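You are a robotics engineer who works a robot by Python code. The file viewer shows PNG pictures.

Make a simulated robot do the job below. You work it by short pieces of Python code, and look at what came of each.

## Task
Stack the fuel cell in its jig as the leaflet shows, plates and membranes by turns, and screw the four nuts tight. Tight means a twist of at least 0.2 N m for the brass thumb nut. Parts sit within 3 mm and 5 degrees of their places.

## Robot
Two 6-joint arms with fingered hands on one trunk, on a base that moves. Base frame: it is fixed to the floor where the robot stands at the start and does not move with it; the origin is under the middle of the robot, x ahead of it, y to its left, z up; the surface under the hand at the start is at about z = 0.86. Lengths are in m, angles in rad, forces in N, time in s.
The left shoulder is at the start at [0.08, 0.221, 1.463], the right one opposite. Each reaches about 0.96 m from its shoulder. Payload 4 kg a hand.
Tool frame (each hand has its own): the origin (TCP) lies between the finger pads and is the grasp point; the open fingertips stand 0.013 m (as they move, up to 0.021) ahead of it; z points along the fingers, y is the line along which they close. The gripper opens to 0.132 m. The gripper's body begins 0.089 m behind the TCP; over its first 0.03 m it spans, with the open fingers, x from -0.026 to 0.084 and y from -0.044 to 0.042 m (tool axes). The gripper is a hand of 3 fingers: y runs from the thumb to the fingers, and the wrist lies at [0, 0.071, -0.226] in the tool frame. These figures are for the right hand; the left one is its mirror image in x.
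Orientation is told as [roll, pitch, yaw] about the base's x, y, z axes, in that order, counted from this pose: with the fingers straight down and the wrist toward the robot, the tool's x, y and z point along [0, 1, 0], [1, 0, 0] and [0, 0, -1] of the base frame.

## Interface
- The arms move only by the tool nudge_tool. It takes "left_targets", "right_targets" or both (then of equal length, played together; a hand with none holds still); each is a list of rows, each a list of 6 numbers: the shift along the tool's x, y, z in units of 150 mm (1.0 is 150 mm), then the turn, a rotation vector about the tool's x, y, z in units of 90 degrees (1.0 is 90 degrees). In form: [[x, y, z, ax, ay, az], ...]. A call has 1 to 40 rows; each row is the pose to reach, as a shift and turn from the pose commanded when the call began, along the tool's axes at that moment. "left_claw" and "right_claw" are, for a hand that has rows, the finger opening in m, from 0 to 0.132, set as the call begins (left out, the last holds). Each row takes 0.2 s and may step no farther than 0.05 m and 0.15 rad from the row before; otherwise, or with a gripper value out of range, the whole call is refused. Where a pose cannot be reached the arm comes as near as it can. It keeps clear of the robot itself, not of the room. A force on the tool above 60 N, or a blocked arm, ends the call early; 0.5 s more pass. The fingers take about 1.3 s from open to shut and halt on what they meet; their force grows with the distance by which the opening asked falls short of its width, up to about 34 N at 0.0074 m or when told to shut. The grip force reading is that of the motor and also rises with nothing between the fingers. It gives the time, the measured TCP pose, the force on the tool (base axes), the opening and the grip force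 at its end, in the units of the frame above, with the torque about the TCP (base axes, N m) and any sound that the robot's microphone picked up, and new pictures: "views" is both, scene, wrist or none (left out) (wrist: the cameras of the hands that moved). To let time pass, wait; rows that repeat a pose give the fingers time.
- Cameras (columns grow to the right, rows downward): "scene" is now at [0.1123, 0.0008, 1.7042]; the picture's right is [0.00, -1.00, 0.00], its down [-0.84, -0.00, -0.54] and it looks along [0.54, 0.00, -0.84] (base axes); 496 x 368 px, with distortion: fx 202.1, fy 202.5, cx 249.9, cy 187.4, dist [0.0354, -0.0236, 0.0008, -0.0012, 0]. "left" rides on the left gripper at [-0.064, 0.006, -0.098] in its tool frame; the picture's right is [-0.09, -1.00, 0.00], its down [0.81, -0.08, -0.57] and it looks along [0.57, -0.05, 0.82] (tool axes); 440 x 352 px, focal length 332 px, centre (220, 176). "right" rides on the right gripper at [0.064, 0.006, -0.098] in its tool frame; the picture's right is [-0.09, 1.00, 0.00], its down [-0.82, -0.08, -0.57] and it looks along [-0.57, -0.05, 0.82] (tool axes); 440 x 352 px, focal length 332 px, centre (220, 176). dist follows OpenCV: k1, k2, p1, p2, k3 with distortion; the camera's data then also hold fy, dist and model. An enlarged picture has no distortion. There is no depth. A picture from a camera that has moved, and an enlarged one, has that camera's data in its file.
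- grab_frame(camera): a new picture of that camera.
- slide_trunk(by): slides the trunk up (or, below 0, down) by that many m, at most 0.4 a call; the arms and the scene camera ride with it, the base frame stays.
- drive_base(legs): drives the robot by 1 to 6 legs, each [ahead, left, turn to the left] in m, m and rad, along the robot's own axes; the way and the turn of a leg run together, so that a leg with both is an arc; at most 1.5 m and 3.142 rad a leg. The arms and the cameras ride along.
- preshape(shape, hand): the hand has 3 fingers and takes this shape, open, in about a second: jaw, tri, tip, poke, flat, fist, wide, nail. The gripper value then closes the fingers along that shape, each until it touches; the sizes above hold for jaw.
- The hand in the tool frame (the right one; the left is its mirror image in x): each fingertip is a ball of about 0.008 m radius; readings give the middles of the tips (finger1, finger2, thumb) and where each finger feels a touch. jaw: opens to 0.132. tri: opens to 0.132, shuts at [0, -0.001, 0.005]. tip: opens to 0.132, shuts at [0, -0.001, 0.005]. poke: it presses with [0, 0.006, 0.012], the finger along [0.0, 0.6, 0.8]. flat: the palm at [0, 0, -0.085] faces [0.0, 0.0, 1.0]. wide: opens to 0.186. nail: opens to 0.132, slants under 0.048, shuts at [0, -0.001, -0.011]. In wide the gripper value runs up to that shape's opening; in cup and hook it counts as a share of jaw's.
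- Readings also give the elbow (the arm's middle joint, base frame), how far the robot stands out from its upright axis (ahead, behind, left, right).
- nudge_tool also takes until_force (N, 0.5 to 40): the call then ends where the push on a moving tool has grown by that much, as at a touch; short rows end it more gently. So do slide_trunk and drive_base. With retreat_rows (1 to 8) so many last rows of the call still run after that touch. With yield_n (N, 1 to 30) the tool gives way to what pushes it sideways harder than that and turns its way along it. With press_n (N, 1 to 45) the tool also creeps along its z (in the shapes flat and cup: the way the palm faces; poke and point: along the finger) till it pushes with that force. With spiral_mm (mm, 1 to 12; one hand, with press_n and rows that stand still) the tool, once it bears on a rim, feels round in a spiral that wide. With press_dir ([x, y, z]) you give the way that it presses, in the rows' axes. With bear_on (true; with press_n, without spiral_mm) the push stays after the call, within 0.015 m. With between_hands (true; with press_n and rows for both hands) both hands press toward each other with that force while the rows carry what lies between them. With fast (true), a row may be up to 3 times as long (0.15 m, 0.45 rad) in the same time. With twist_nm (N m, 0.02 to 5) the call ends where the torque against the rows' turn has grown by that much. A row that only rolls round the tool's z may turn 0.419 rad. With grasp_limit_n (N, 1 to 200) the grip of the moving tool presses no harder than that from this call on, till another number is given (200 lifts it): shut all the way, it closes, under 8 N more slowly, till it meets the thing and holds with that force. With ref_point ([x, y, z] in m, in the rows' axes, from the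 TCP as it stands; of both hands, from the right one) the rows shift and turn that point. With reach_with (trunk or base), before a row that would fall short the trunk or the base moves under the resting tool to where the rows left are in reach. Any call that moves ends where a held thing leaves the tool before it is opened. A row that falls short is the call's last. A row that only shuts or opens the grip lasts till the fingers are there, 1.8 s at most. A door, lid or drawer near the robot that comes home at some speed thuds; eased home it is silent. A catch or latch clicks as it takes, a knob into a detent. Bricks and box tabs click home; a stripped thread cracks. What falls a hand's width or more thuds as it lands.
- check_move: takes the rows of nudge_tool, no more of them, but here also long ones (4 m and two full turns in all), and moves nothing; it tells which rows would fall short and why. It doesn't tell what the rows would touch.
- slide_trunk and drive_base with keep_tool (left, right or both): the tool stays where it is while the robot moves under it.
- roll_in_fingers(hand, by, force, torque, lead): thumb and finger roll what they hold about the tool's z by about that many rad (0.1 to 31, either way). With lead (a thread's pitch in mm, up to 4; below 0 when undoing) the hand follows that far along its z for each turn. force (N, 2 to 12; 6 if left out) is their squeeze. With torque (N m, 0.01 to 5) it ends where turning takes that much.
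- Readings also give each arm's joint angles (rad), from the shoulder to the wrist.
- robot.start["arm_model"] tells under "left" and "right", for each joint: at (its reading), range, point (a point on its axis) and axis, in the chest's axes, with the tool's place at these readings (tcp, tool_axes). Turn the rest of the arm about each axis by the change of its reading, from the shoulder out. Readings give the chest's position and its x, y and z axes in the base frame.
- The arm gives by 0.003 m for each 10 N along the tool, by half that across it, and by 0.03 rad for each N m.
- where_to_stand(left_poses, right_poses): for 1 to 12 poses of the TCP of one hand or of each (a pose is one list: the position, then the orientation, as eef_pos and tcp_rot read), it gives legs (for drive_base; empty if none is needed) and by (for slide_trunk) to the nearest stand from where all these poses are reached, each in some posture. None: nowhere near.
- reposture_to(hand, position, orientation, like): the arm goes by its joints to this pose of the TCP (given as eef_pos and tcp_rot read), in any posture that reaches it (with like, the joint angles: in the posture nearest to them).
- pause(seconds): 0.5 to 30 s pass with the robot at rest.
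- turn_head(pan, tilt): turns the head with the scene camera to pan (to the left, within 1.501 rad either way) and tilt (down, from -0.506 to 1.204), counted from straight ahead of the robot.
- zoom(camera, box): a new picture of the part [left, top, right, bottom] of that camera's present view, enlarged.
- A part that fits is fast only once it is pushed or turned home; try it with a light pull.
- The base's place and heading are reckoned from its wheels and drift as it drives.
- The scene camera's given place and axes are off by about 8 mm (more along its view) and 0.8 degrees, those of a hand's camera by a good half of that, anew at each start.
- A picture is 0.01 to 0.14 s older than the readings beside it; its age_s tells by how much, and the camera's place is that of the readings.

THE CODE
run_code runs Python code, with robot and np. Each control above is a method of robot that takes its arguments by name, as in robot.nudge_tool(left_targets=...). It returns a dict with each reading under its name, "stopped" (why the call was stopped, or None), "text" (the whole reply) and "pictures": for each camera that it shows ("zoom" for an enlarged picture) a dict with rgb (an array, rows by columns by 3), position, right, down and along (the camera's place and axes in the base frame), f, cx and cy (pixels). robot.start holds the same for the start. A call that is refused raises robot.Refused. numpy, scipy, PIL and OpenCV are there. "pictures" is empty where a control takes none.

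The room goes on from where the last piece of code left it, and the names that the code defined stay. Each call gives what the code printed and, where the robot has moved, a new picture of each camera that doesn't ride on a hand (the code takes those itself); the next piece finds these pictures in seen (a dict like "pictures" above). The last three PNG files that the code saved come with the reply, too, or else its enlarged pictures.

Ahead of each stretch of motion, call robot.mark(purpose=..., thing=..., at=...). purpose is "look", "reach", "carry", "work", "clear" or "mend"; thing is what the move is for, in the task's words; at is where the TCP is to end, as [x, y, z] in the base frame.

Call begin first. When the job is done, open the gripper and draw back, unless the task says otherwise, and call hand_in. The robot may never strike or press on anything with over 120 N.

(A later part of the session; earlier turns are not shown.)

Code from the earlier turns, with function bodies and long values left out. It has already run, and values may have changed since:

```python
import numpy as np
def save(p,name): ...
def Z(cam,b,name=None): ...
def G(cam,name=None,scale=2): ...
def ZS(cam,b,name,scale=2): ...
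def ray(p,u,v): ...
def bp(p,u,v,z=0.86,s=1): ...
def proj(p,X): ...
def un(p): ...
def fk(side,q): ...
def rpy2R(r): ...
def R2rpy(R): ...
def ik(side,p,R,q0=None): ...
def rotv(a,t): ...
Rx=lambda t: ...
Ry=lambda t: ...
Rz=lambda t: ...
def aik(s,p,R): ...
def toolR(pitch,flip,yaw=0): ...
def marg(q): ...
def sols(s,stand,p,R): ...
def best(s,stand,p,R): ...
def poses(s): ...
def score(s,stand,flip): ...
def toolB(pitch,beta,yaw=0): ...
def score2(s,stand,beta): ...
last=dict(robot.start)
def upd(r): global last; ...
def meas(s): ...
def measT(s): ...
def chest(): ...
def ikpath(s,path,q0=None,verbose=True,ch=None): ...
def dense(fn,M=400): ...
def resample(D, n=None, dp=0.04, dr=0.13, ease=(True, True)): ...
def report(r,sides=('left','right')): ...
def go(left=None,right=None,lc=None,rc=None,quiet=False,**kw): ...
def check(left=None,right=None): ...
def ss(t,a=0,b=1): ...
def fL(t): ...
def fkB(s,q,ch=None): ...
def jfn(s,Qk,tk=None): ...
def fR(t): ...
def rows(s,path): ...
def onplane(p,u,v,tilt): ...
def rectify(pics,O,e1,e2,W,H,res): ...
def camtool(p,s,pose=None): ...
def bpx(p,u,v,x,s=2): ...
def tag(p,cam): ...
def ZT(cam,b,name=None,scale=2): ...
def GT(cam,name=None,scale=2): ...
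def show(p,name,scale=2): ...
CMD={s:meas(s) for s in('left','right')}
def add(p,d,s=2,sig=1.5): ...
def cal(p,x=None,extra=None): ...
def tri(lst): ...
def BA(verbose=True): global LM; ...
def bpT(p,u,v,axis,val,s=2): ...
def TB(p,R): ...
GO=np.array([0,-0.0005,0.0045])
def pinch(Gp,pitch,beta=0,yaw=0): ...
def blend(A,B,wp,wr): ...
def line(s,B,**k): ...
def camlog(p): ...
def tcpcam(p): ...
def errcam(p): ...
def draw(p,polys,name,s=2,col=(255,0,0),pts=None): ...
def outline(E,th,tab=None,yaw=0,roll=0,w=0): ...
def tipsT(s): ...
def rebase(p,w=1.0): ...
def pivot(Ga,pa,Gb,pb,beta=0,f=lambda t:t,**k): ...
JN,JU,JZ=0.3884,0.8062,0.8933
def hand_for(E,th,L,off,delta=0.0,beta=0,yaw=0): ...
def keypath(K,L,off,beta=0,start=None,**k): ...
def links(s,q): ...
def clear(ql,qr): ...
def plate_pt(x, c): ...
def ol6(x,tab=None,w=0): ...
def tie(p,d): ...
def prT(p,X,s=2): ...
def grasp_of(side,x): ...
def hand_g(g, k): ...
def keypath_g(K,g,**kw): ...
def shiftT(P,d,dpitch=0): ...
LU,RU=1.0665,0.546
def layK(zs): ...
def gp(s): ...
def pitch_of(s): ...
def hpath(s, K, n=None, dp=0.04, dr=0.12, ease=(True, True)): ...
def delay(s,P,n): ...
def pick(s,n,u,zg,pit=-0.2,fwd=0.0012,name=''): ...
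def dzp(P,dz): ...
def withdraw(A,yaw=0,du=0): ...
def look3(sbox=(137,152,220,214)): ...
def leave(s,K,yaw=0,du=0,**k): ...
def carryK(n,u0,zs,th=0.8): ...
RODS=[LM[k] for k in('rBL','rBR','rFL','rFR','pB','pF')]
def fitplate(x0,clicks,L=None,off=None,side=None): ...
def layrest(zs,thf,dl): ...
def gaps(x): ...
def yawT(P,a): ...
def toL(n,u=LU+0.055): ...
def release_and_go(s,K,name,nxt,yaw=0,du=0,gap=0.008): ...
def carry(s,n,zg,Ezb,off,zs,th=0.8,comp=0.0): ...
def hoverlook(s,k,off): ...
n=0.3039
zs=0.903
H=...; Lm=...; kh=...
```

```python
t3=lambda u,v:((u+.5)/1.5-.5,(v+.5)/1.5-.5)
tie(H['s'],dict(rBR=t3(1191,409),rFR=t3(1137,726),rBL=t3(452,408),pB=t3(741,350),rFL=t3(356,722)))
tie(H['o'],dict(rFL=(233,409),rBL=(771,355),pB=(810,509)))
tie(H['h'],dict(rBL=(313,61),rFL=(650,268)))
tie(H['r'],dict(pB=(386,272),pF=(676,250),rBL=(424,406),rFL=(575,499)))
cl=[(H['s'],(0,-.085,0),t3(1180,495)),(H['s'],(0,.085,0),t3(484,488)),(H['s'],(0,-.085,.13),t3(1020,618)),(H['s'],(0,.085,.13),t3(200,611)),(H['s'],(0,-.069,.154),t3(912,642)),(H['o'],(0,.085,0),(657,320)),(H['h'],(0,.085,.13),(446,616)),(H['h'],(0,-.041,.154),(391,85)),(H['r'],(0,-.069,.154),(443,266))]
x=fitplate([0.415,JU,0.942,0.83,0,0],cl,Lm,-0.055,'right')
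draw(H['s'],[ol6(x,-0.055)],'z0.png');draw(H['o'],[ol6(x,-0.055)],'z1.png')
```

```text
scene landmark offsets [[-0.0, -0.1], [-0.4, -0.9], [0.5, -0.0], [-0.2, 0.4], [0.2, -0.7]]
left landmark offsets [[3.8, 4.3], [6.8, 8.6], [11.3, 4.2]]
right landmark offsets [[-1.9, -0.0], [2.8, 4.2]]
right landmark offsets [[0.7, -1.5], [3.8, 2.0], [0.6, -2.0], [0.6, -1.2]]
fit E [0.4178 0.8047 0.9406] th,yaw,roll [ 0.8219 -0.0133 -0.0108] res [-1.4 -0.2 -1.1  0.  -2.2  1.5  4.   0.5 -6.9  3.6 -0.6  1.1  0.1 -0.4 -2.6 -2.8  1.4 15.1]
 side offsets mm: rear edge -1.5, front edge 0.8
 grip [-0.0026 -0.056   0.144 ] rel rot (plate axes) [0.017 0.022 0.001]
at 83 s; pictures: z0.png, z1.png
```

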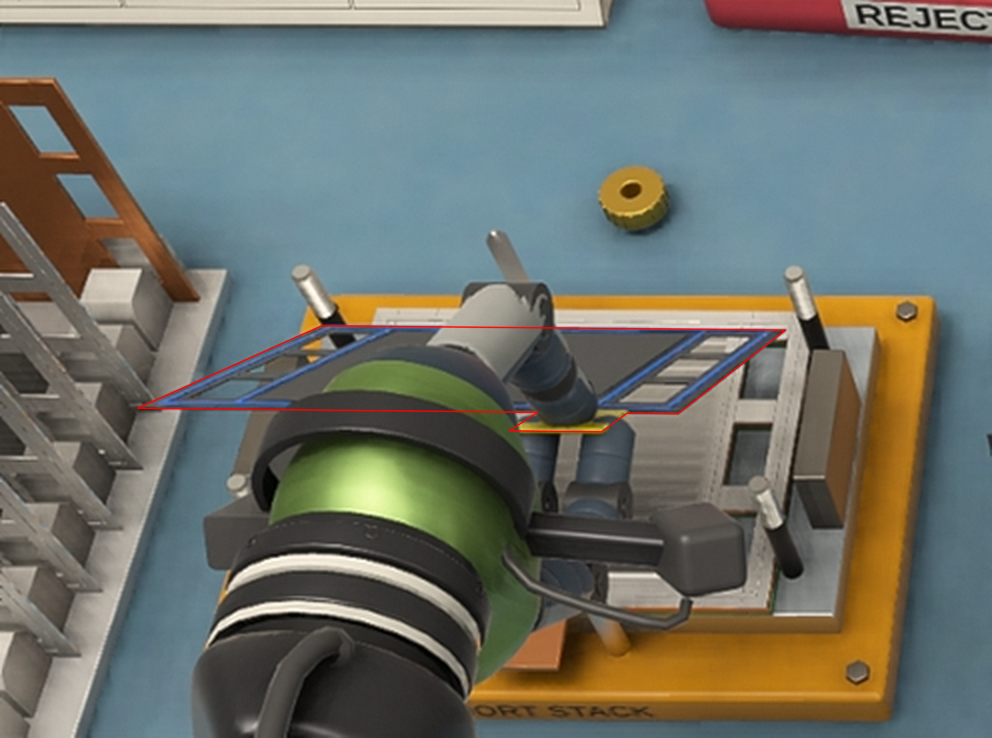

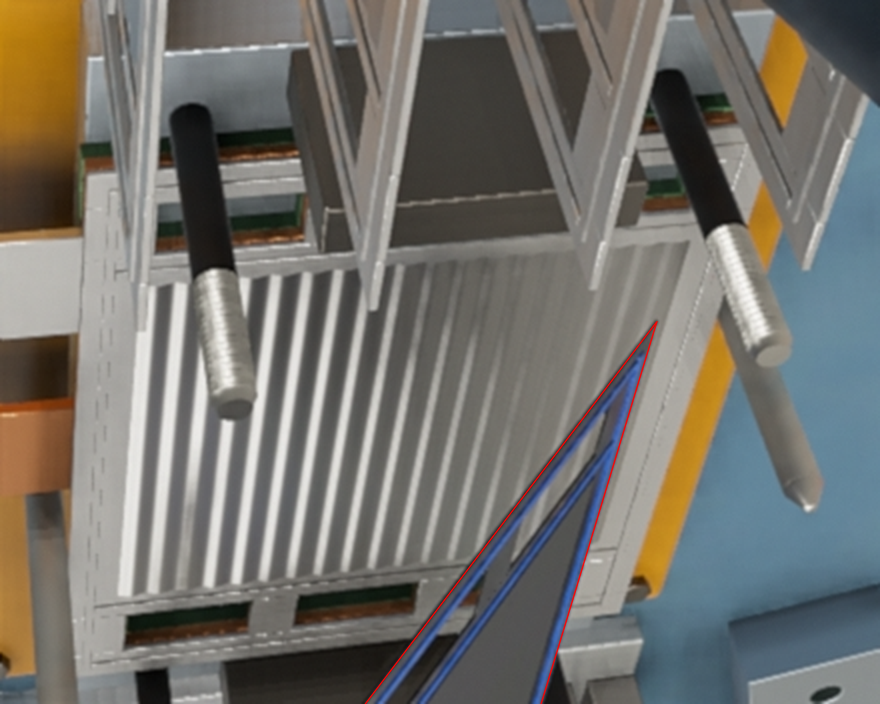

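```python
def hand_g(g,k):
    k=np.r_[k,np.zeros(7-len(k))];Rp=Rz(k[5])@Rx(k[6])@Ry(-k[3]);R=Rp@g[1]@Rx(-k[4])
    return TB(k[:3]+Rp@g[0]-R@GO,R)
def lay(s,x,zs,thf,off,endpitch=1.19,uf=6):
    rebase(H[s[0]],1.0);g=grasp_of(s,x)
    rel=-pitch_of(s)-x[3]          # hand tilt minus plate tilt
    dl=thf+rel-endpitch
    th0=x[3];e0=min(max(x[0]+0.002,0.414),0.422)
    Ka=[[*x[:4],0,x[4],x[5]],[e0,JU,max(zs+0.014,x[2]-0.018),th0+0.01,0],[0.438,JU,zs+0.005,th0+0.04,0],[0.451,JU,zs+0.0005,th0+0.12,0.0],[0.4517,JU,zs,1.06,max(0,dl*(1.06-th0-0.12)/(thf-th0-0.12))]]
    Kb=[Ka[-1],[0.4527,JU,zs,thf,dl]]
    Pa=keypath_g(Ka,g,dp=0.014,dr=0.05);Pb=keypath_g(Kb,g,dp=0.012,dr=0.05)
    ikpath(s,Pa+Pb);r=check(**{s:Pa+Pb})
    if 'short' in r['text']: return None
    r=go(**{s:Pa},quiet=True)
    if r['stopped']: return None
    p=GT(s);camlog(p);errcam(p);rebase(p,1.0)
    Pb=keypath_g(Kb,g,dp=0.012,dr=0.05)
    r=go(**{s:Pb},until_force=uf)
    print(last[s+'_fingertips'],last[s+'_moment'])
    H2=look3((132,158,215,220))
    ol=[outline([0.4527,JU,zs],thf,off,w=0.0008)]
    draw(H2['s'],ol,'z0.png');draw(H2[s[0]],ol,'z1.png')
    return H2
H=lay('right',x,0.903,1.46,-0.055)
```

```text
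right rows 15 min margins [0.71 1.53 9.   0.76 0.83 0.7  1.08] max step [0.01 0.02 0.   0.09 0.08 0.04 0.09] end [-1.16  0.44  0.    0.8  -2.03 -1.3  -1.1 ]
every row is in reach
right fingertips at the last pose, as now bent (base frame): [[0.766, 0.228, 0.912], [0.784, 0.243, 0.912], [0.777, 0.234, 0.924]]
right cam-derived err mm [ 0.9 -0.2  0.3] [ 0.0004 -0.0031 -0.003 ]
right T [0.3035 0.7502 0.919 ] err mm [-0.8  1.1 -0.4] rot [-0.003  0.002  0.002] gap 0.0009 grip 34.1 F [0.4 0.5 1.1] q [-1.17  0.44  0.    0.8  -2.02 -1.31 -1.12]
clock: 88.1 | right_touch: [[0.0119, 0.0007, 0.003], [-0.0114, 0.0014, 0.0037], [0.0006, -0.0007, 0.0046]] | right joints allow a turn about the tool's z of: [4.712, -1.222]
[[0.0127, 0.0061, 0.0037], [-0.0115, 0.0062, 0.0036], [0.0001, -0.0059, 0.0023]] [-0.06, -0.06, 0.01]
left cam-derived err mm [-0.7  0.3  1.6] [ 0.0029 -0.002   0.0026]
right cam-derived err mm [ 0.3 -0.1 -0.2] [-0.0041  0.0008 -0.0012]
at 88 s; pictures: scene, z0.png, z1.png
```

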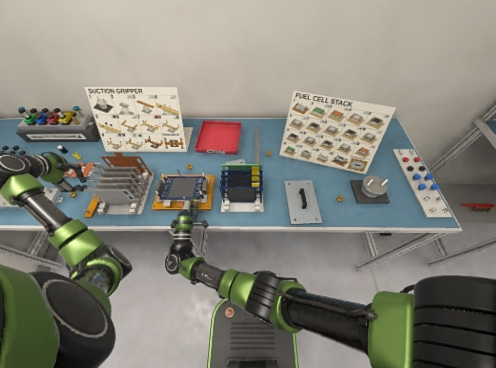

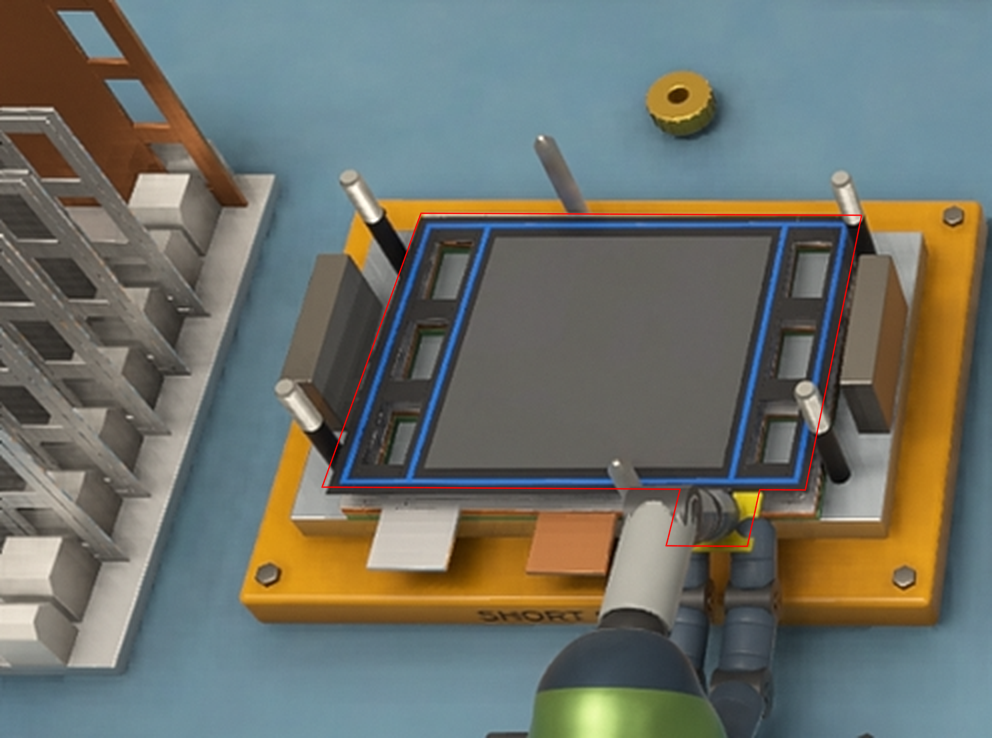

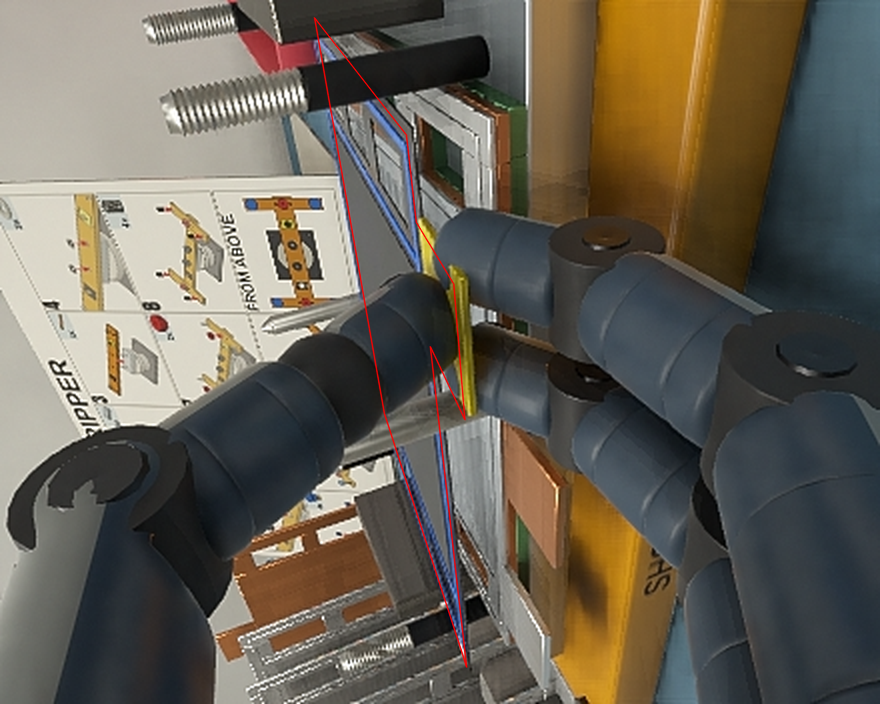

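```python
def toR(n,u=RU-0.055): return [[0.268,0.70,0.965,-1.08],[0.265,0.62,1.028,-0.78],[n-0.03,u+0.035,1.06,-0.33],[n-0.0012,u,1.039,-0.17]]
def flatlook(z,off,nxt_side,n):
    H=look3((132,158,215,220))
    ol=[outline([JN+0.065,JU,z],np.pi/2,off)]
    draw(H['s'],ol,'z0.png')
    if nxt_side=='left': draw(H['l'],[outline([n,LU,0.867],0,0.055),outline([n+0.027,LU,0.867],0,0.055)],'z1.png')
    else: draw(H['r'],[outline([n,RU,0.868],0,-0.055),outline([n+0.027,RU,0.868],0,-0.055)],'z1.png')
    H['o']=ZT('right',[140,200,330,352]) if nxt_side=='right' else ZT('left',[130,224,290,352])
    draw(H['o'],ol,'z2.png')
    return H
if release_and_go('right',toR(0.3352),'first membrane','second membrane'):
    H=flatlook(0.9037,-0.055,'left',0.320)
```

```text
right rows 17 min margins [0.65 1.2  9.   0.42 0.84 0.51 0.25] max step [0.11 0.1  0.   0.23 0.2  0.09 0.21] end [-0.53  0.26  0.    2.04 -0.4  -1.5  -2.75]
every row is in reach
right fingertips at the last pose, as now bent (base frame): [[0.579, 0.049, 1.037], [0.597, 0.064, 1.037], [0.595, 0.048, 1.041]]
right T [0.3036 0.7504 0.9192] err mm [-0.8  1.3 -0.2] rot [-0.004  0.003  0.002] gap 0.0086 grip 0.0 F [-0.7  0.1 -0.1] q [-1.17  0.44  0.    0.8  -2.02 -1.31 -1.12]
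clock: 89.1 | left_mean force: [0.03, 0.15, -0.08] | right_mean force: [-0.05, -0.05, 0.44] | right joints allow a turn about the tool's z of: [4.712, -1.222]
right T [0.3327 0.4935 1.0421] err mm [-0.1  2.5 -1.3] rot [-0.003  0.006  0.   ] gap 0.0085 grip 0.1 F [ 0.5 -0.  -0.9] q [-0.54  0.25  0.    2.05 -0.4  -1.52 -2.74]
clock: 93.2 | right joints allow a turn about the tool's z of: [1.047, -0.175]
left cam-derived err mm [-1.   0.5  1.4] [ 0.0026 -0.0021  0.0027]
right cam-derived err mm [-0.8  0.7 -0.5] [-0.002   0.0065  0.0002]
at 93 s; pictures: scene, z0.png, z1.png, z2.png
```

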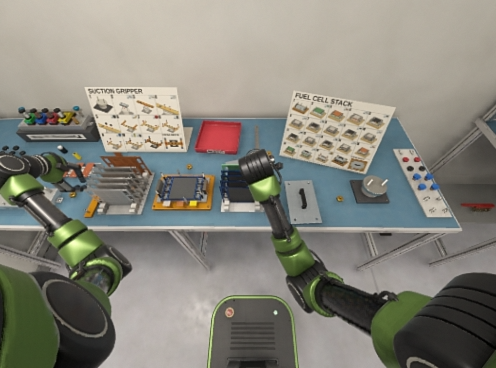

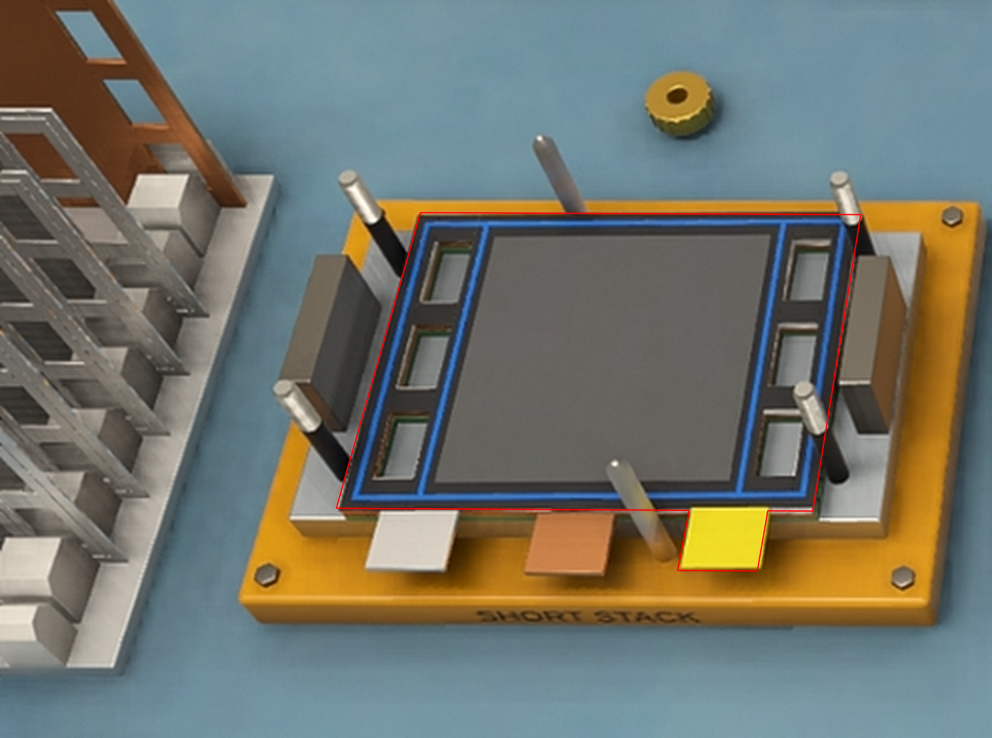

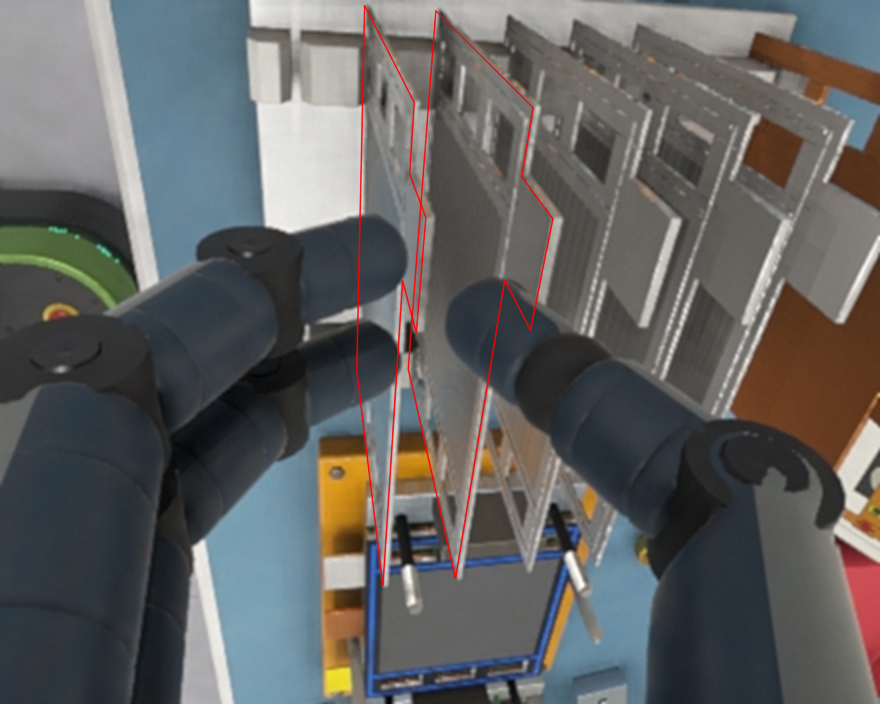

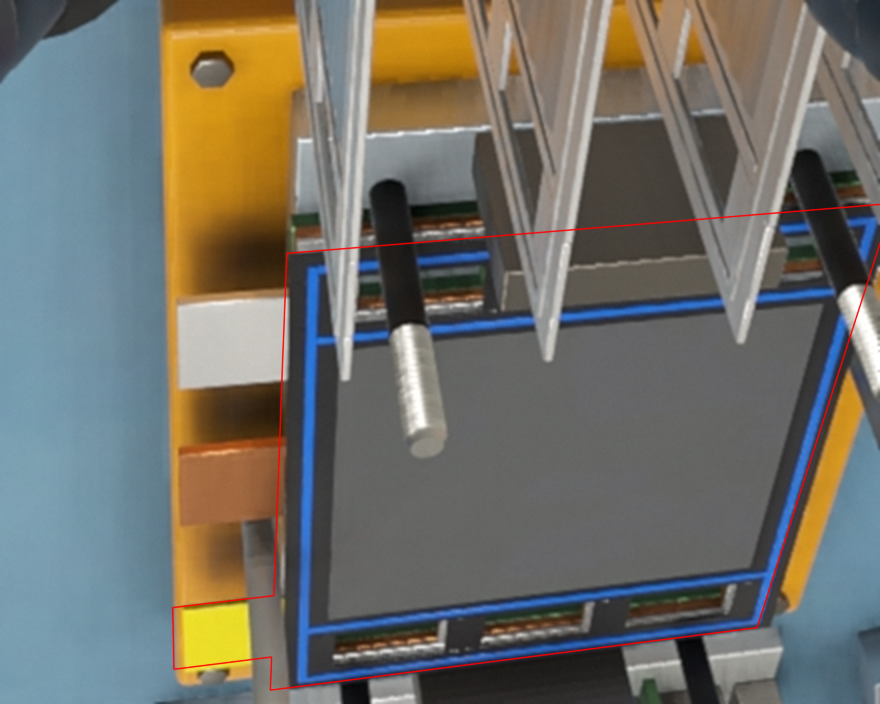

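```python
def hoverlook(s,k,off):
    H=look3((128,150,211,212) if s=='left' else (136,150,219,212))
    ol=[outline(k[:3],k[3],off)]
    show(H['s'],'z0.png');show(H[s[0]],'z1.png')
    if s=='left':
        q=GT('right');c=prT(q,[0.39,0.76,0.93],1);H['o']=ZT('right',[float(np.clip(c[0]-80,0,280)),224,float(np.clip(c[0]-80,0,280))+160,352])
    else:
        q=GT('left');c=prT(q,[0.39,0.85,0.93],1);H['o']=ZT('left',[float(np.clip(c[0]-80,0,280)),224,float(np.clip(c[0]-80,0,280))+160,352])
    show(H['o'],'z2.png')
    for kk,nm in(('s','scene'),(s[0],'own'),('o','other')):
        print(nm,{k:tuple(np.round(prT(H[kk],LM[k])).astype(int).tolist()) for k in('rBL','rBR','rFL','rFR','pB','pF')})
    return H
def fetch(s,n,zs,name,comp):
    global H,kh,Lm
    off=0.055 if s=='left' else -0.055;u0=LU if s=='left' else RU;Ezb=0.867 if s=='left' else 0.868
    rebase(H[s[0]],0.8)
    if not pick(s,n,u0+off,Ezb+0.1425,pit=-0.17,name=name): return
    P,kh,Lm=carry(s,n,Ezb+0.1425,Ezb,off,zs,comp=comp)
    Q=ikpath(s,P);o='right' if s=='left' else 'left'
    print('arm clearance',min(clear(*((q,last[o+'_joint angles']) if s=='left' else (last[o+'_joint angles'],q))) for q in Q));r=check(**{s:P})
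    if 'short' in r['text']: return
    r=go(**{s:P});print(last[s+'_fingertips'],last[s+'_moment'])
    H=hoverlook(s,kh,off)
fetch('left',0.3207,0.905,'second steel plate',0.06)
```

```text
left T [0.3188 1.1214 1.0142] err mm [ 0.6 -0.1  0.3] rot [0.001 0.    0.004] gap 0.0081 grip 0.1 F [-0.4  0.1  0.1] q [ 0.86  0.48  0.    1.6   0.63 -1.45  2.41]
clock: 95.0 | left joints allow a turn about the tool's z of: [1.047, -0.524]
left cam-derived err mm [-0.2 -0.1  0.2] [-0.0008  0.0004  0.0012]
left T [0.3196 1.1218 1.014 ] err mm [0.1 0.3 0.1] rot [ 0.    -0.001  0.003] gap 0.0003 grip 33.7 F [-0.6  0.   0.5] q [ 0.86  0.48  0.    1.6   0.62 -1.45  2.41]
clock: 95.8 | left_touch: [[-0.0113, 0.0003, 0.0057], [0.0126, 0.0009, 0.0061], [-0.0003, -0.0025, 0.0017]] | left joints allow a turn about the tool's z of: [1.047, -0.524]
[[-0.0122, 0.0055, 0.0055], [0.0116, 0.0056, 0.006], [0.0001, -0.0082, 0.0032]]
left rows 17 min margins [0.89 0.92 9.   0.25 1.89 0.38 0.47] max step [0.09 0.1  0.   0.12 0.1  0.12 0.08] end [ 0.59 -0.23  0.    2.25  0.97 -0.8   2.33]
arm clearance 0.3772447241637384
every row is in reach
left fingertips at the last pose, as now bent (base frame): [[0.872, 0.312, 1.032], [0.852, 0.298, 1.033], [0.867, 0.299, 1.044]]
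left T [0.3078 0.8616 1.0423] err mm [1.5 0.2 2.2] rot [-0.001  0.001  0.002] gap 0.0007 grip 33.9 F [-1.2  0.1 -1.1] q [ 0.59 -0.24  0.    2.26  0.97 -0.81  2.34]
clock: 99.7 | left_touch: [[-0.0119, 0.0009, 0.0046], [0.0119, 0.0011, 0.0046], [0.0006, -0.001, 0.0031]] | left joints allow a turn about the tool's z of: [1.745, -0.349]
[[-0.012, 0.0062, 0.0041], [0.0116, 0.0056, 0.006], [-0.0005, -0.007, 0.0022]] [0.04, 0.02, -0.02]
left cam-derived err mm [ 0.9 -0.8  0.9] [-0.0013  0.0031  0.0029]
right cam-derived err mm [-0.4  0.5 -0.9] [-0.0018  0.006  -0.0002]
scene {'rBL': (392, 272), 'rBR': (885, 273), 'rFL': (329, 482), 'rFR': (849, 485), 'pB': (586, 233), 'pF': (661, 558)}
own {'rBL': (515, -21), 'rBR': (459, 385), 'rFL': (291, 3), 'rFR': (312, 477), 'pB': (513, 143), 'pF': (235, 380)}
other {'rBL': (307, 864), 'rBR': (157, 421), 'rFL': (684, 916), 'rFR': (652, 466), 'pB': (170, 686), 'pF': (796, 628)}
at 100 s; pictures: scene, z0.png, z1.png, z2.png
```

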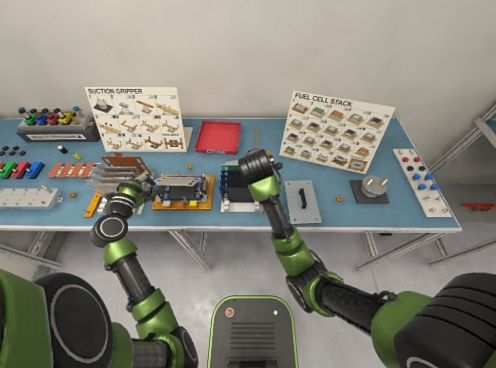

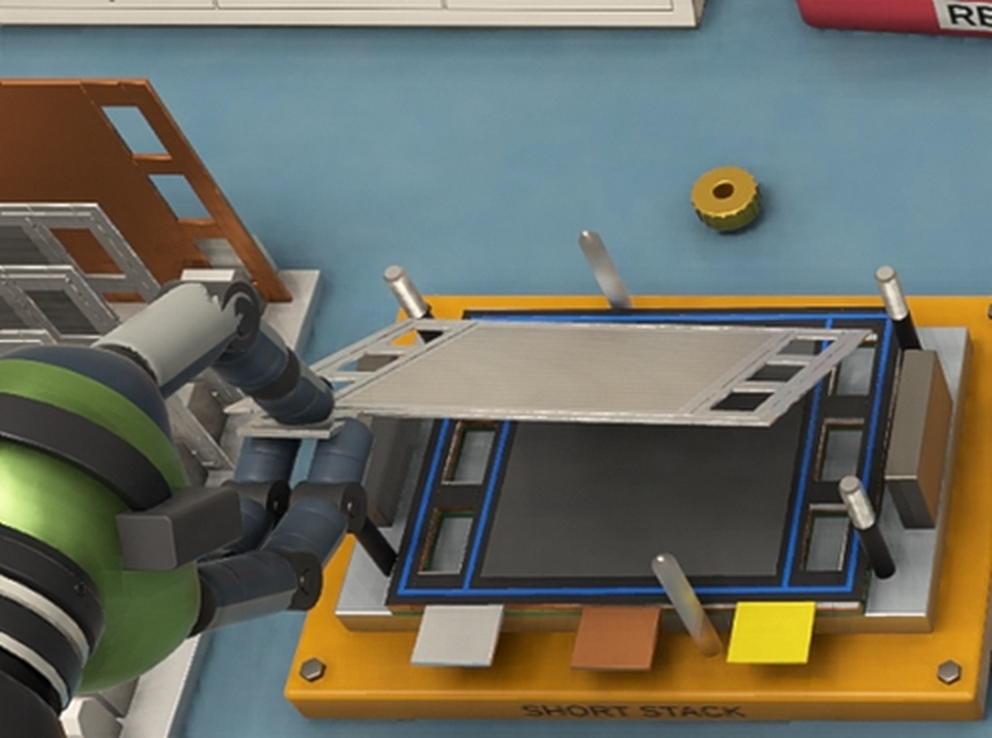

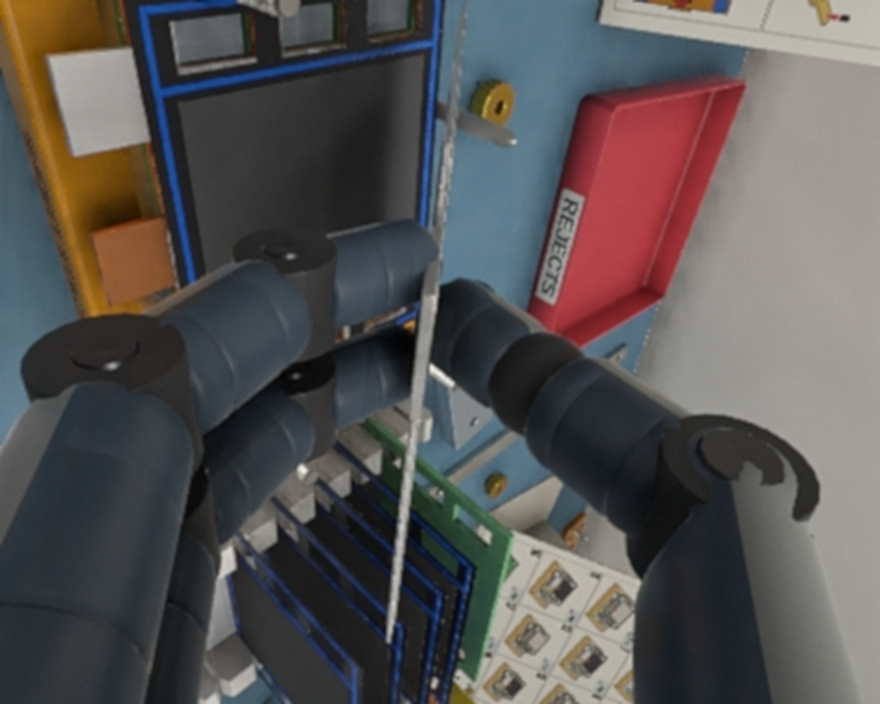

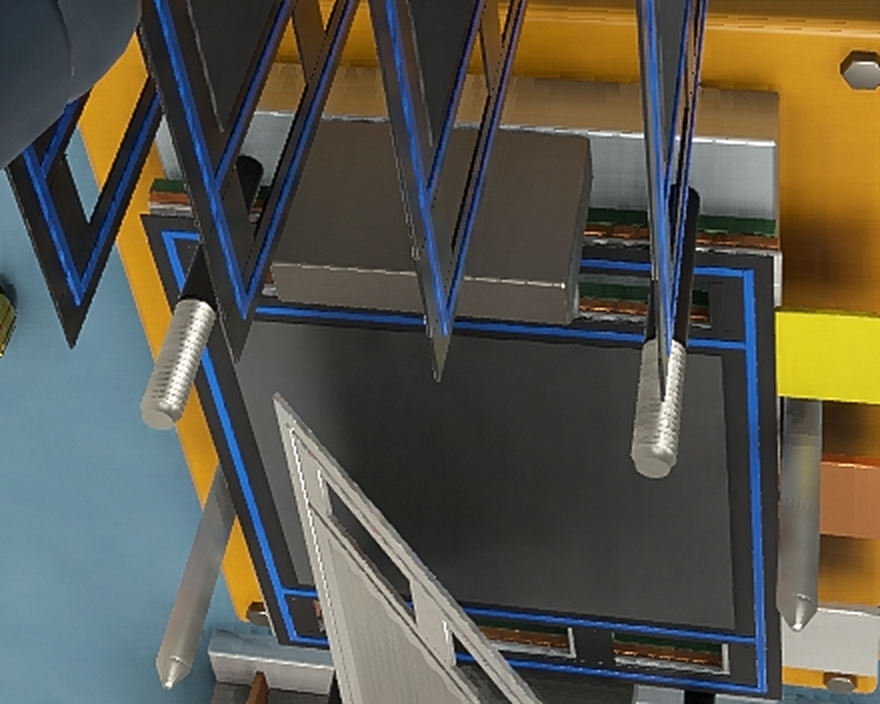

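```python
tie(H['s'],dict(rBR=(886,274),rFR=(850,485),rBL=(393,273),pB=(587,235),pF=(662,559)))
tie(H['o'],dict(rBR=(159,419),rFR=(652,467),pB=(169,687),pF=(798,629)))
tie(H['l'],dict(rFL=(288,-2),pB=(513,140)))
cl=[(H['s'],(0,-.085,0),(876,331)),(H['s'],(0,.085,0),(408,319)),(H['s'],(0,-.085,.13),(770,425)),(H['s'],(0,.085,.13),(227,409)),(H['s'],(0,.041,.154),(330,434)),(H['s'],(0,.069,.154),(241,431)),(H['l'],(0,.069,.154),(429,296)),(H['l'],(0,-.085,.13),(388,641)),(H['o'],(0,-.085,0),(275,393))]
x=fitplate([0.415,JU,0.942,0.83,0,0],cl,Lm,0.055,'left')
draw(H['s'],[ol6(x,0.055)],'z0.png');draw(H['o'],[ol6(x,0.055)],'z1.png')
```

```text
scene landmark offsets [[0.8, 1.1], [0.6, 0.1], [0.5, 0.5], [1.2, 1.7], [1.0, 1.5]]
right landmark offsets [[2.2, -2.2], [0.2, 1.3], [-0.8, 0.7], [2.1, 0.9]]
left landmark offsets [[-2.6, -5.2], [-0.3, -2.5]]
fit E [0.4162 0.8041 0.9448] th,yaw,roll [ 0.8446 -0.0209  0.0107] res [ 0.7  1.2  1.   0.3  2.1  0.7 -0.4  1.4  1.4  0.8 -2.1  1.2  5.5 -0.3  0.2 -1.5 -0.3  1.2]
 side offsets mm: rear edge -2.1, front edge -1.0
 grip [-0.0027  0.0558  0.1414] rel rot (plate axes) [-0.052  0.044  0.023]
at 100 s; pictures: z0.png, z1.png
```

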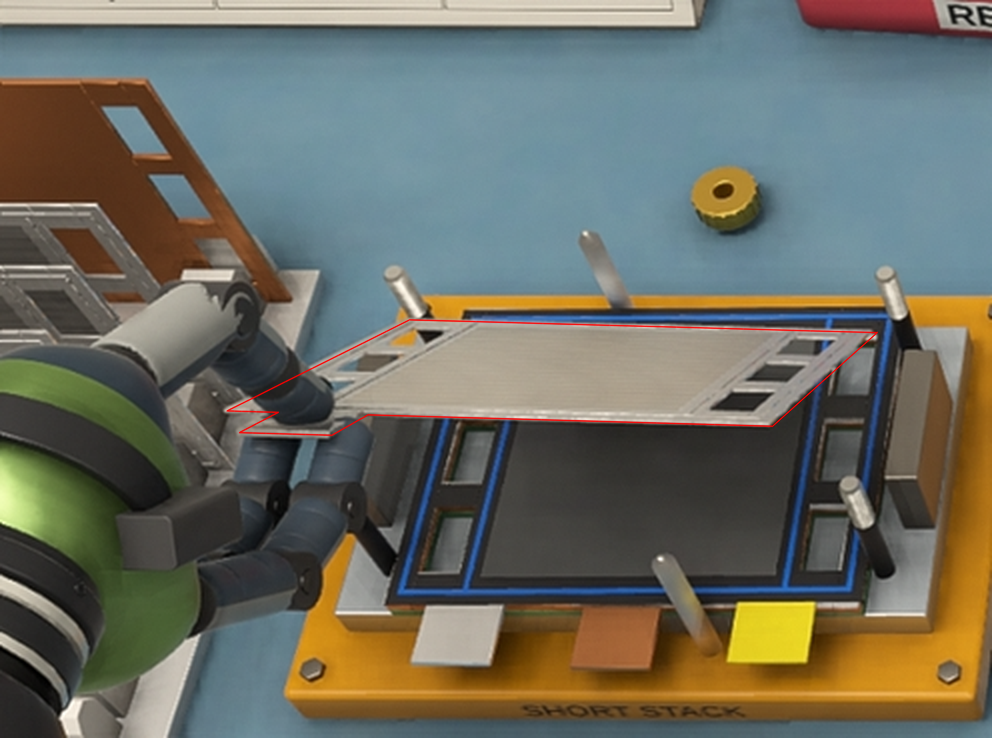

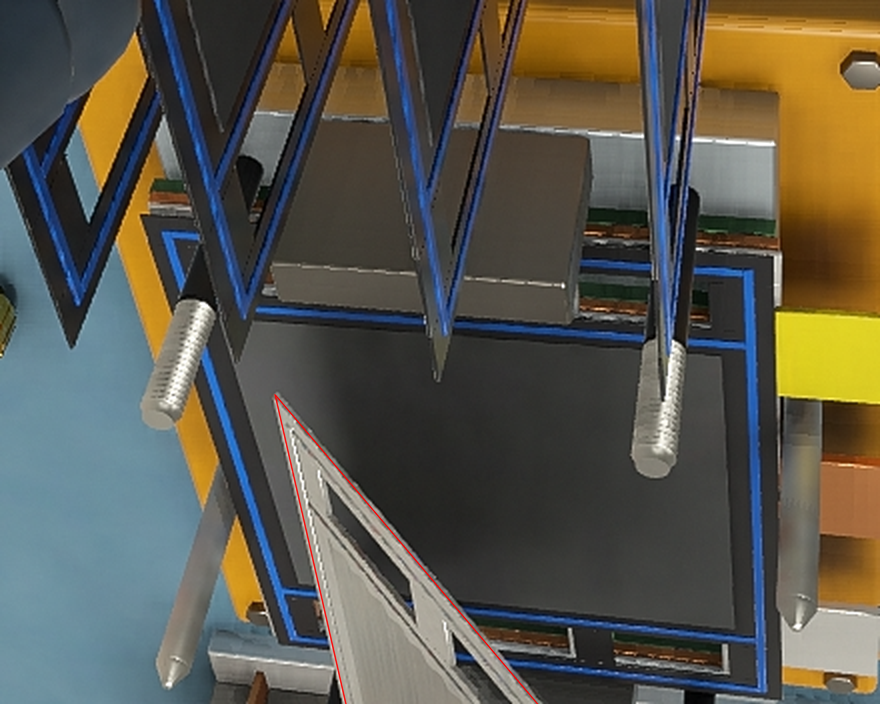

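```python
JU=0.8065
H=lay('left',x,0.905,1.40,0.055)
```

```text
left rows 14 min margins [1.24 0.85 9.   0.34 0.65 1.19 0.67] max step [0.02 0.02 0.   0.07 0.16 0.06 0.17] end [ 0.63 -0.3   0.    1.71  2.21 -0.82  1.03]
every row is in reach
left fingertips at the last pose, as now bent (base frame): [[0.875, 0.309, 0.921], [0.856, 0.294, 0.921], [0.867, 0.3, 0.934]]
left cam-derived err mm [ 1.2  0.1 -0.7] [-0.0011 -0.0042 -0.0035]
left T [0.3079 0.8621 0.9295] err mm [-0.9  0.3  0.7] rot [0.001 0.004 0.004] gap 0.0008 grip 34.3 F [ 1.2 -1.9  1.2] q [ 0.64 -0.31  0.    1.73  2.19 -0.82  1.05]
clock: 104.0 | left_touch: [[-0.0107, 0.0015, 0.0029], [0.0118, 0.001, 0.0043], [0.0001, -0.001, 0.0034]] | left joints allow a turn about the tool's z of: [5.061, -0.698]
[[-0.012, 0.0062, 0.0041], [0.0116, 0.0056, 0.006], [-0.0005, -0.007, 0.0022]] [-0.03, -0.03, -0.01]
left cam-derived err mm [-0.3  0.2 -0.8] [-0.0006  0.0054  0.0036]
right cam-derived err mm [-1.4  0.4 -0.7] [-0.0009  0.0052  0.0011]
at 104 s; pictures: scene, z0.png, z1.png
```

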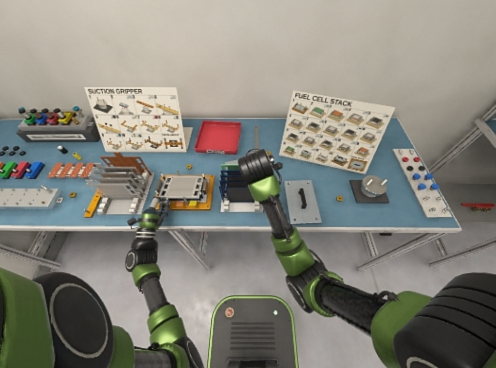

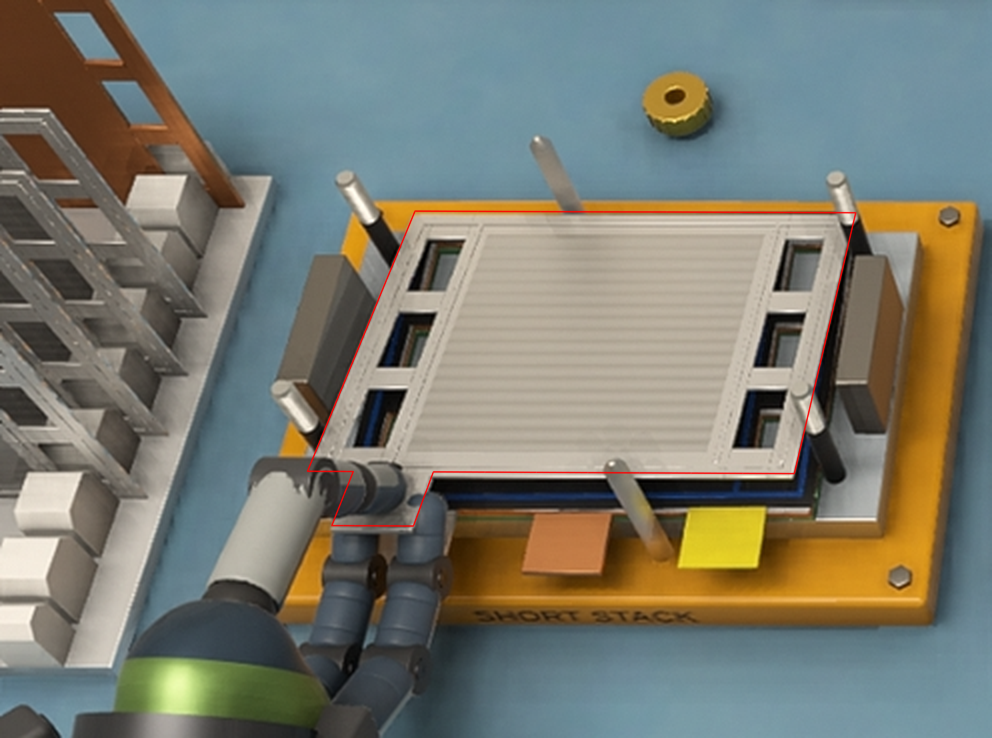

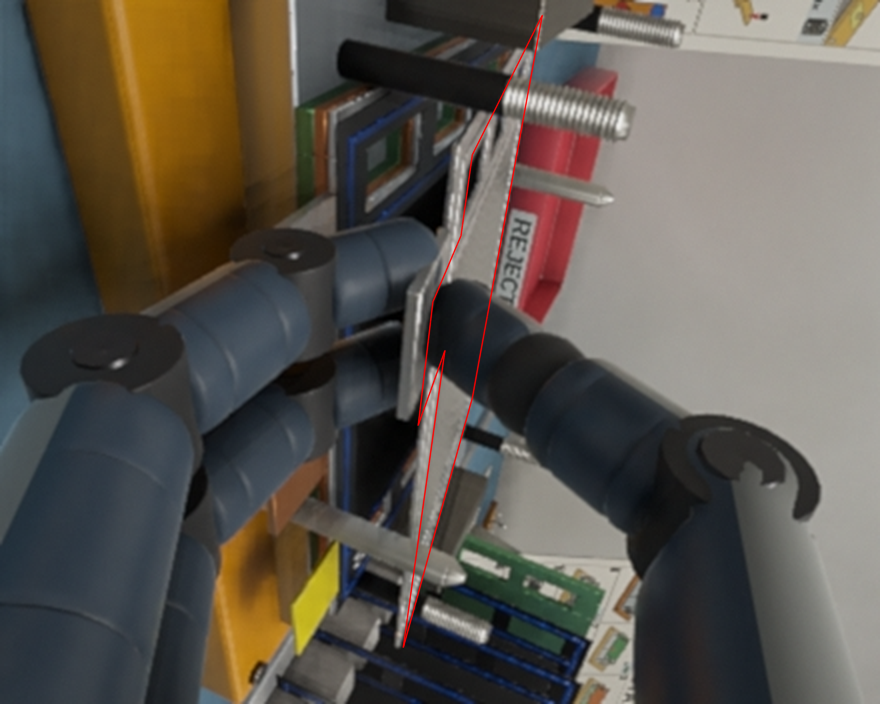

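```python
if release_and_go('left',toL(0.3477),'second steel plate','third steel plate'):
    H=flatlook(0.906,0.055,'right',0.3352)
```

```text
left rows 17 min margins [0.87 0.79 9.   0.48 0.66 0.56 0.52] max step [0.09 0.13 0.   0.14 0.21 0.08 0.24] end [ 0.82  0.56  0.    1.54  0.6  -1.44  2.45]
every row is in reach
left fingertips at the last pose, as now bent (base frame): [[1.094, 0.452, 1.037], [1.076, 0.437, 1.036], [1.093, 0.435, 1.042]]
left T [0.3065 0.8624 0.9281] err mm [-2.3  0.6 -0.7] rot [0.    0.005 0.007] gap 0.0074 grip 0.0 F [ 1.7 -0.4  0.1] q [ 0.64 -0.31  0.    1.73  2.18 -0.82  1.05]
clock: 105.0 | left_mean force: [-0.57, -0.74, -0.04] | right_mean force: [0.11, 0.19, -0.24] | left joints allow a turn about the tool's z of: [5.061, -0.698]
left T [0.3454 1.1221 1.0416] err mm [ 0.2  0.6 -0.8] rot [-0.001  0.004 -0.001] gap 0.0096 grip 0.1 F [ 0.7  0.1 -0.2] q [ 0.83  0.56  0.    1.56  0.6  -1.47  2.45]
clock: 108.9 | left joints allow a turn about the tool's z of: [1.047, -0.524]
left cam-derived err mm [-0.6  1.3  0.1] [-0.0003  0.0029 -0.0027]
right cam-derived err mm [ 0.6  1.3 -0.4] [-0.0021  0.0058  0.0018]
at 109 s; pictures: scene, z0.png, z1.png, z2.png
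```

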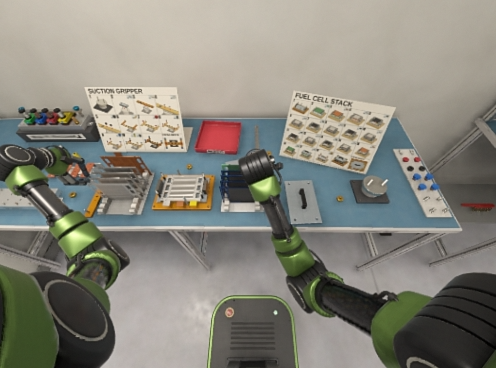

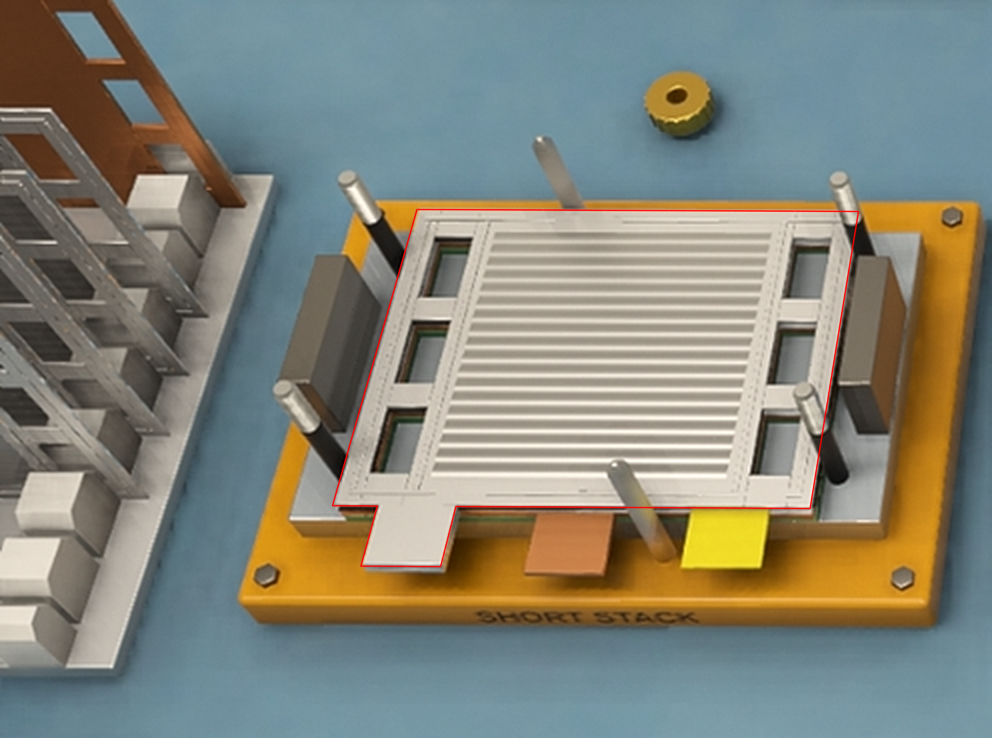

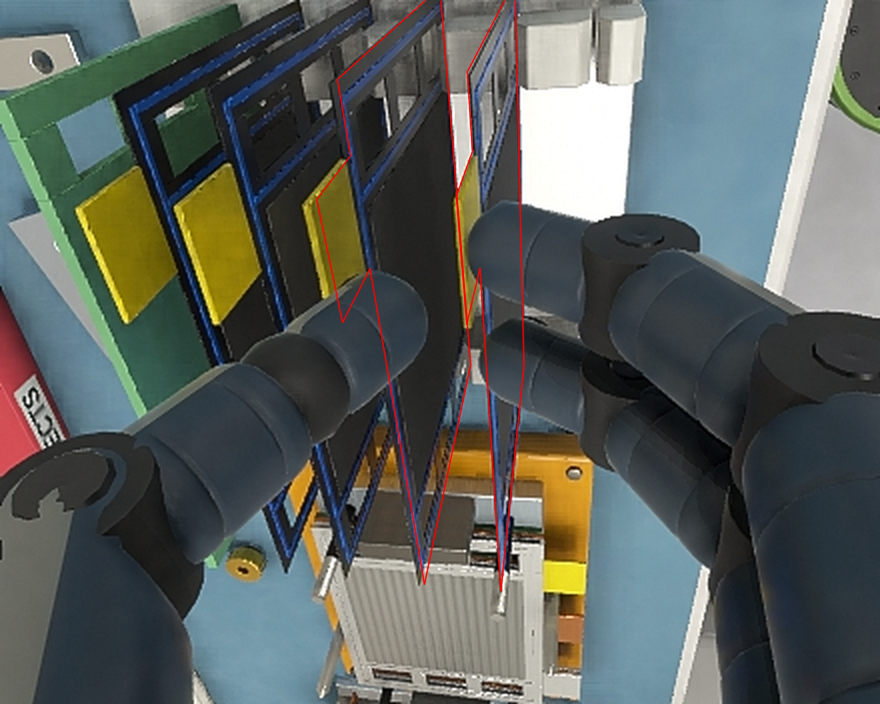

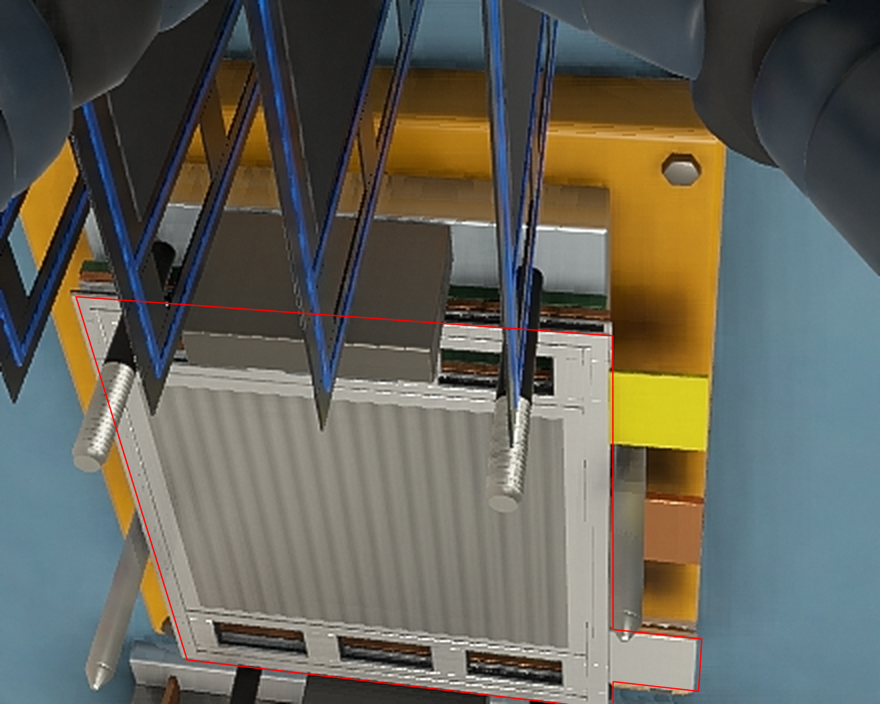

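```python
fetch('right',0.3348,0.9069,'second membrane',-0.012)
```

```text
right T [0.3317 0.4916 1.0144] err mm [-0.7  0.6 -0.5] rot [-0.003  0.006  0.   ] gap 0.0085 grip 0.1 F [-0.5  0.2  0.8] q [-0.54  0.21  0.    2.01 -0.41 -1.44 -2.72]
clock: 110.5 | right joints allow a turn about the tool's z of: [1.047, -0.175]
right cam-derived err mm [-0.9 -0.1 -0.6] [-0.0036  0.0069  0.0015]
right T [0.3337 0.4908 1.0149] err mm [ 0.2 -0.2  0. ] rot [-0.003  0.004  0.   ] gap 0.0002 grip 33.8 F [-0.2 -0.1  0.2] q [-0.54  0.21  0.    2.01 -0.41 -1.44 -2.72]
clock: 111.2 | right_touch: [[0.012, 0.0, 0.0073], [-0.0113, 0.0003, 0.0059], [0.0, -0.0015, 0.0027]] | right joints allow a turn about the tool's z of: [1.047, -0.175]
[[0.0118, 0.0057, 0.0061], [-0.0124, 0.0073, 0.0049], [-0.0003, -0.0086, 0.004]]
right rows 17 min margins [0.75 1.34 9.   0.31 1.51 0.34 0.23] max step [0.1  0.06 0.   0.13 0.13 0.08 0.11] end [-1.12  0.41  0.    1.46 -1.36 -1.16 -1.92]
arm clearance 0.15151017639130218
every row is in reach
right fingertips at the last pose, as now bent (base frame): [[0.766, 0.23, 1.032], [0.784, 0.246, 1.032], [0.782, 0.23, 1.044]]
right T [0.3061 0.751  1.0404] err mm [-0.1 -0.4  0.3] rot [ 0.001  0.002 -0.   ] gap 0.0011 grip 34.5 F [-0.3 -0.1 -0.5] q [-1.12  0.4   0.    1.49 -1.35 -1.17 -1.94]
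clock: 115.2 | right_touch: [[0.0116, 0.0012, 0.004], [-0.0115, 0.0009, 0.0039], [0.0003, -0.001, 0.0026]] | right joints allow a turn about the tool's z of: [1.396, -0.698]
[[0.0125, 0.0066, 0.0044], [-0.0117, 0.0062, 0.0047], [0.0, -0.0061, 0.0023]] [-0.01, 0.02, 0.01]
left cam-derived err mm [-0.6  0.8 -0.2] [ 0.0014  0.0002 -0.0011]
right cam-derived err mm [-0.1 -0.1 -1.1] [0.0014 0.0022 0.0011]
scene {'rBL': (301, 272), 'rBR': (794, 272), 'rFL': (237, 482), 'rFR': (759, 485), 'pB': (494, 233), 'pF': (570, 557)}
own {'rBL': (417, 403), 'rBR': (352, -14), 'rFL': (568, 495), 'rFR': (582, -2), 'pB': (378, 268), 'pF': (664, 244)}
other {'rBL': (712, 413), 'rBR': (587, 864), 'rFL': (227, 467), 'rFR': (213, 920), 'pB': (759, 551), 'pF': (99, 769)}
at 115 s; pictures: scene, z0.png, z1.png, z2.png
```

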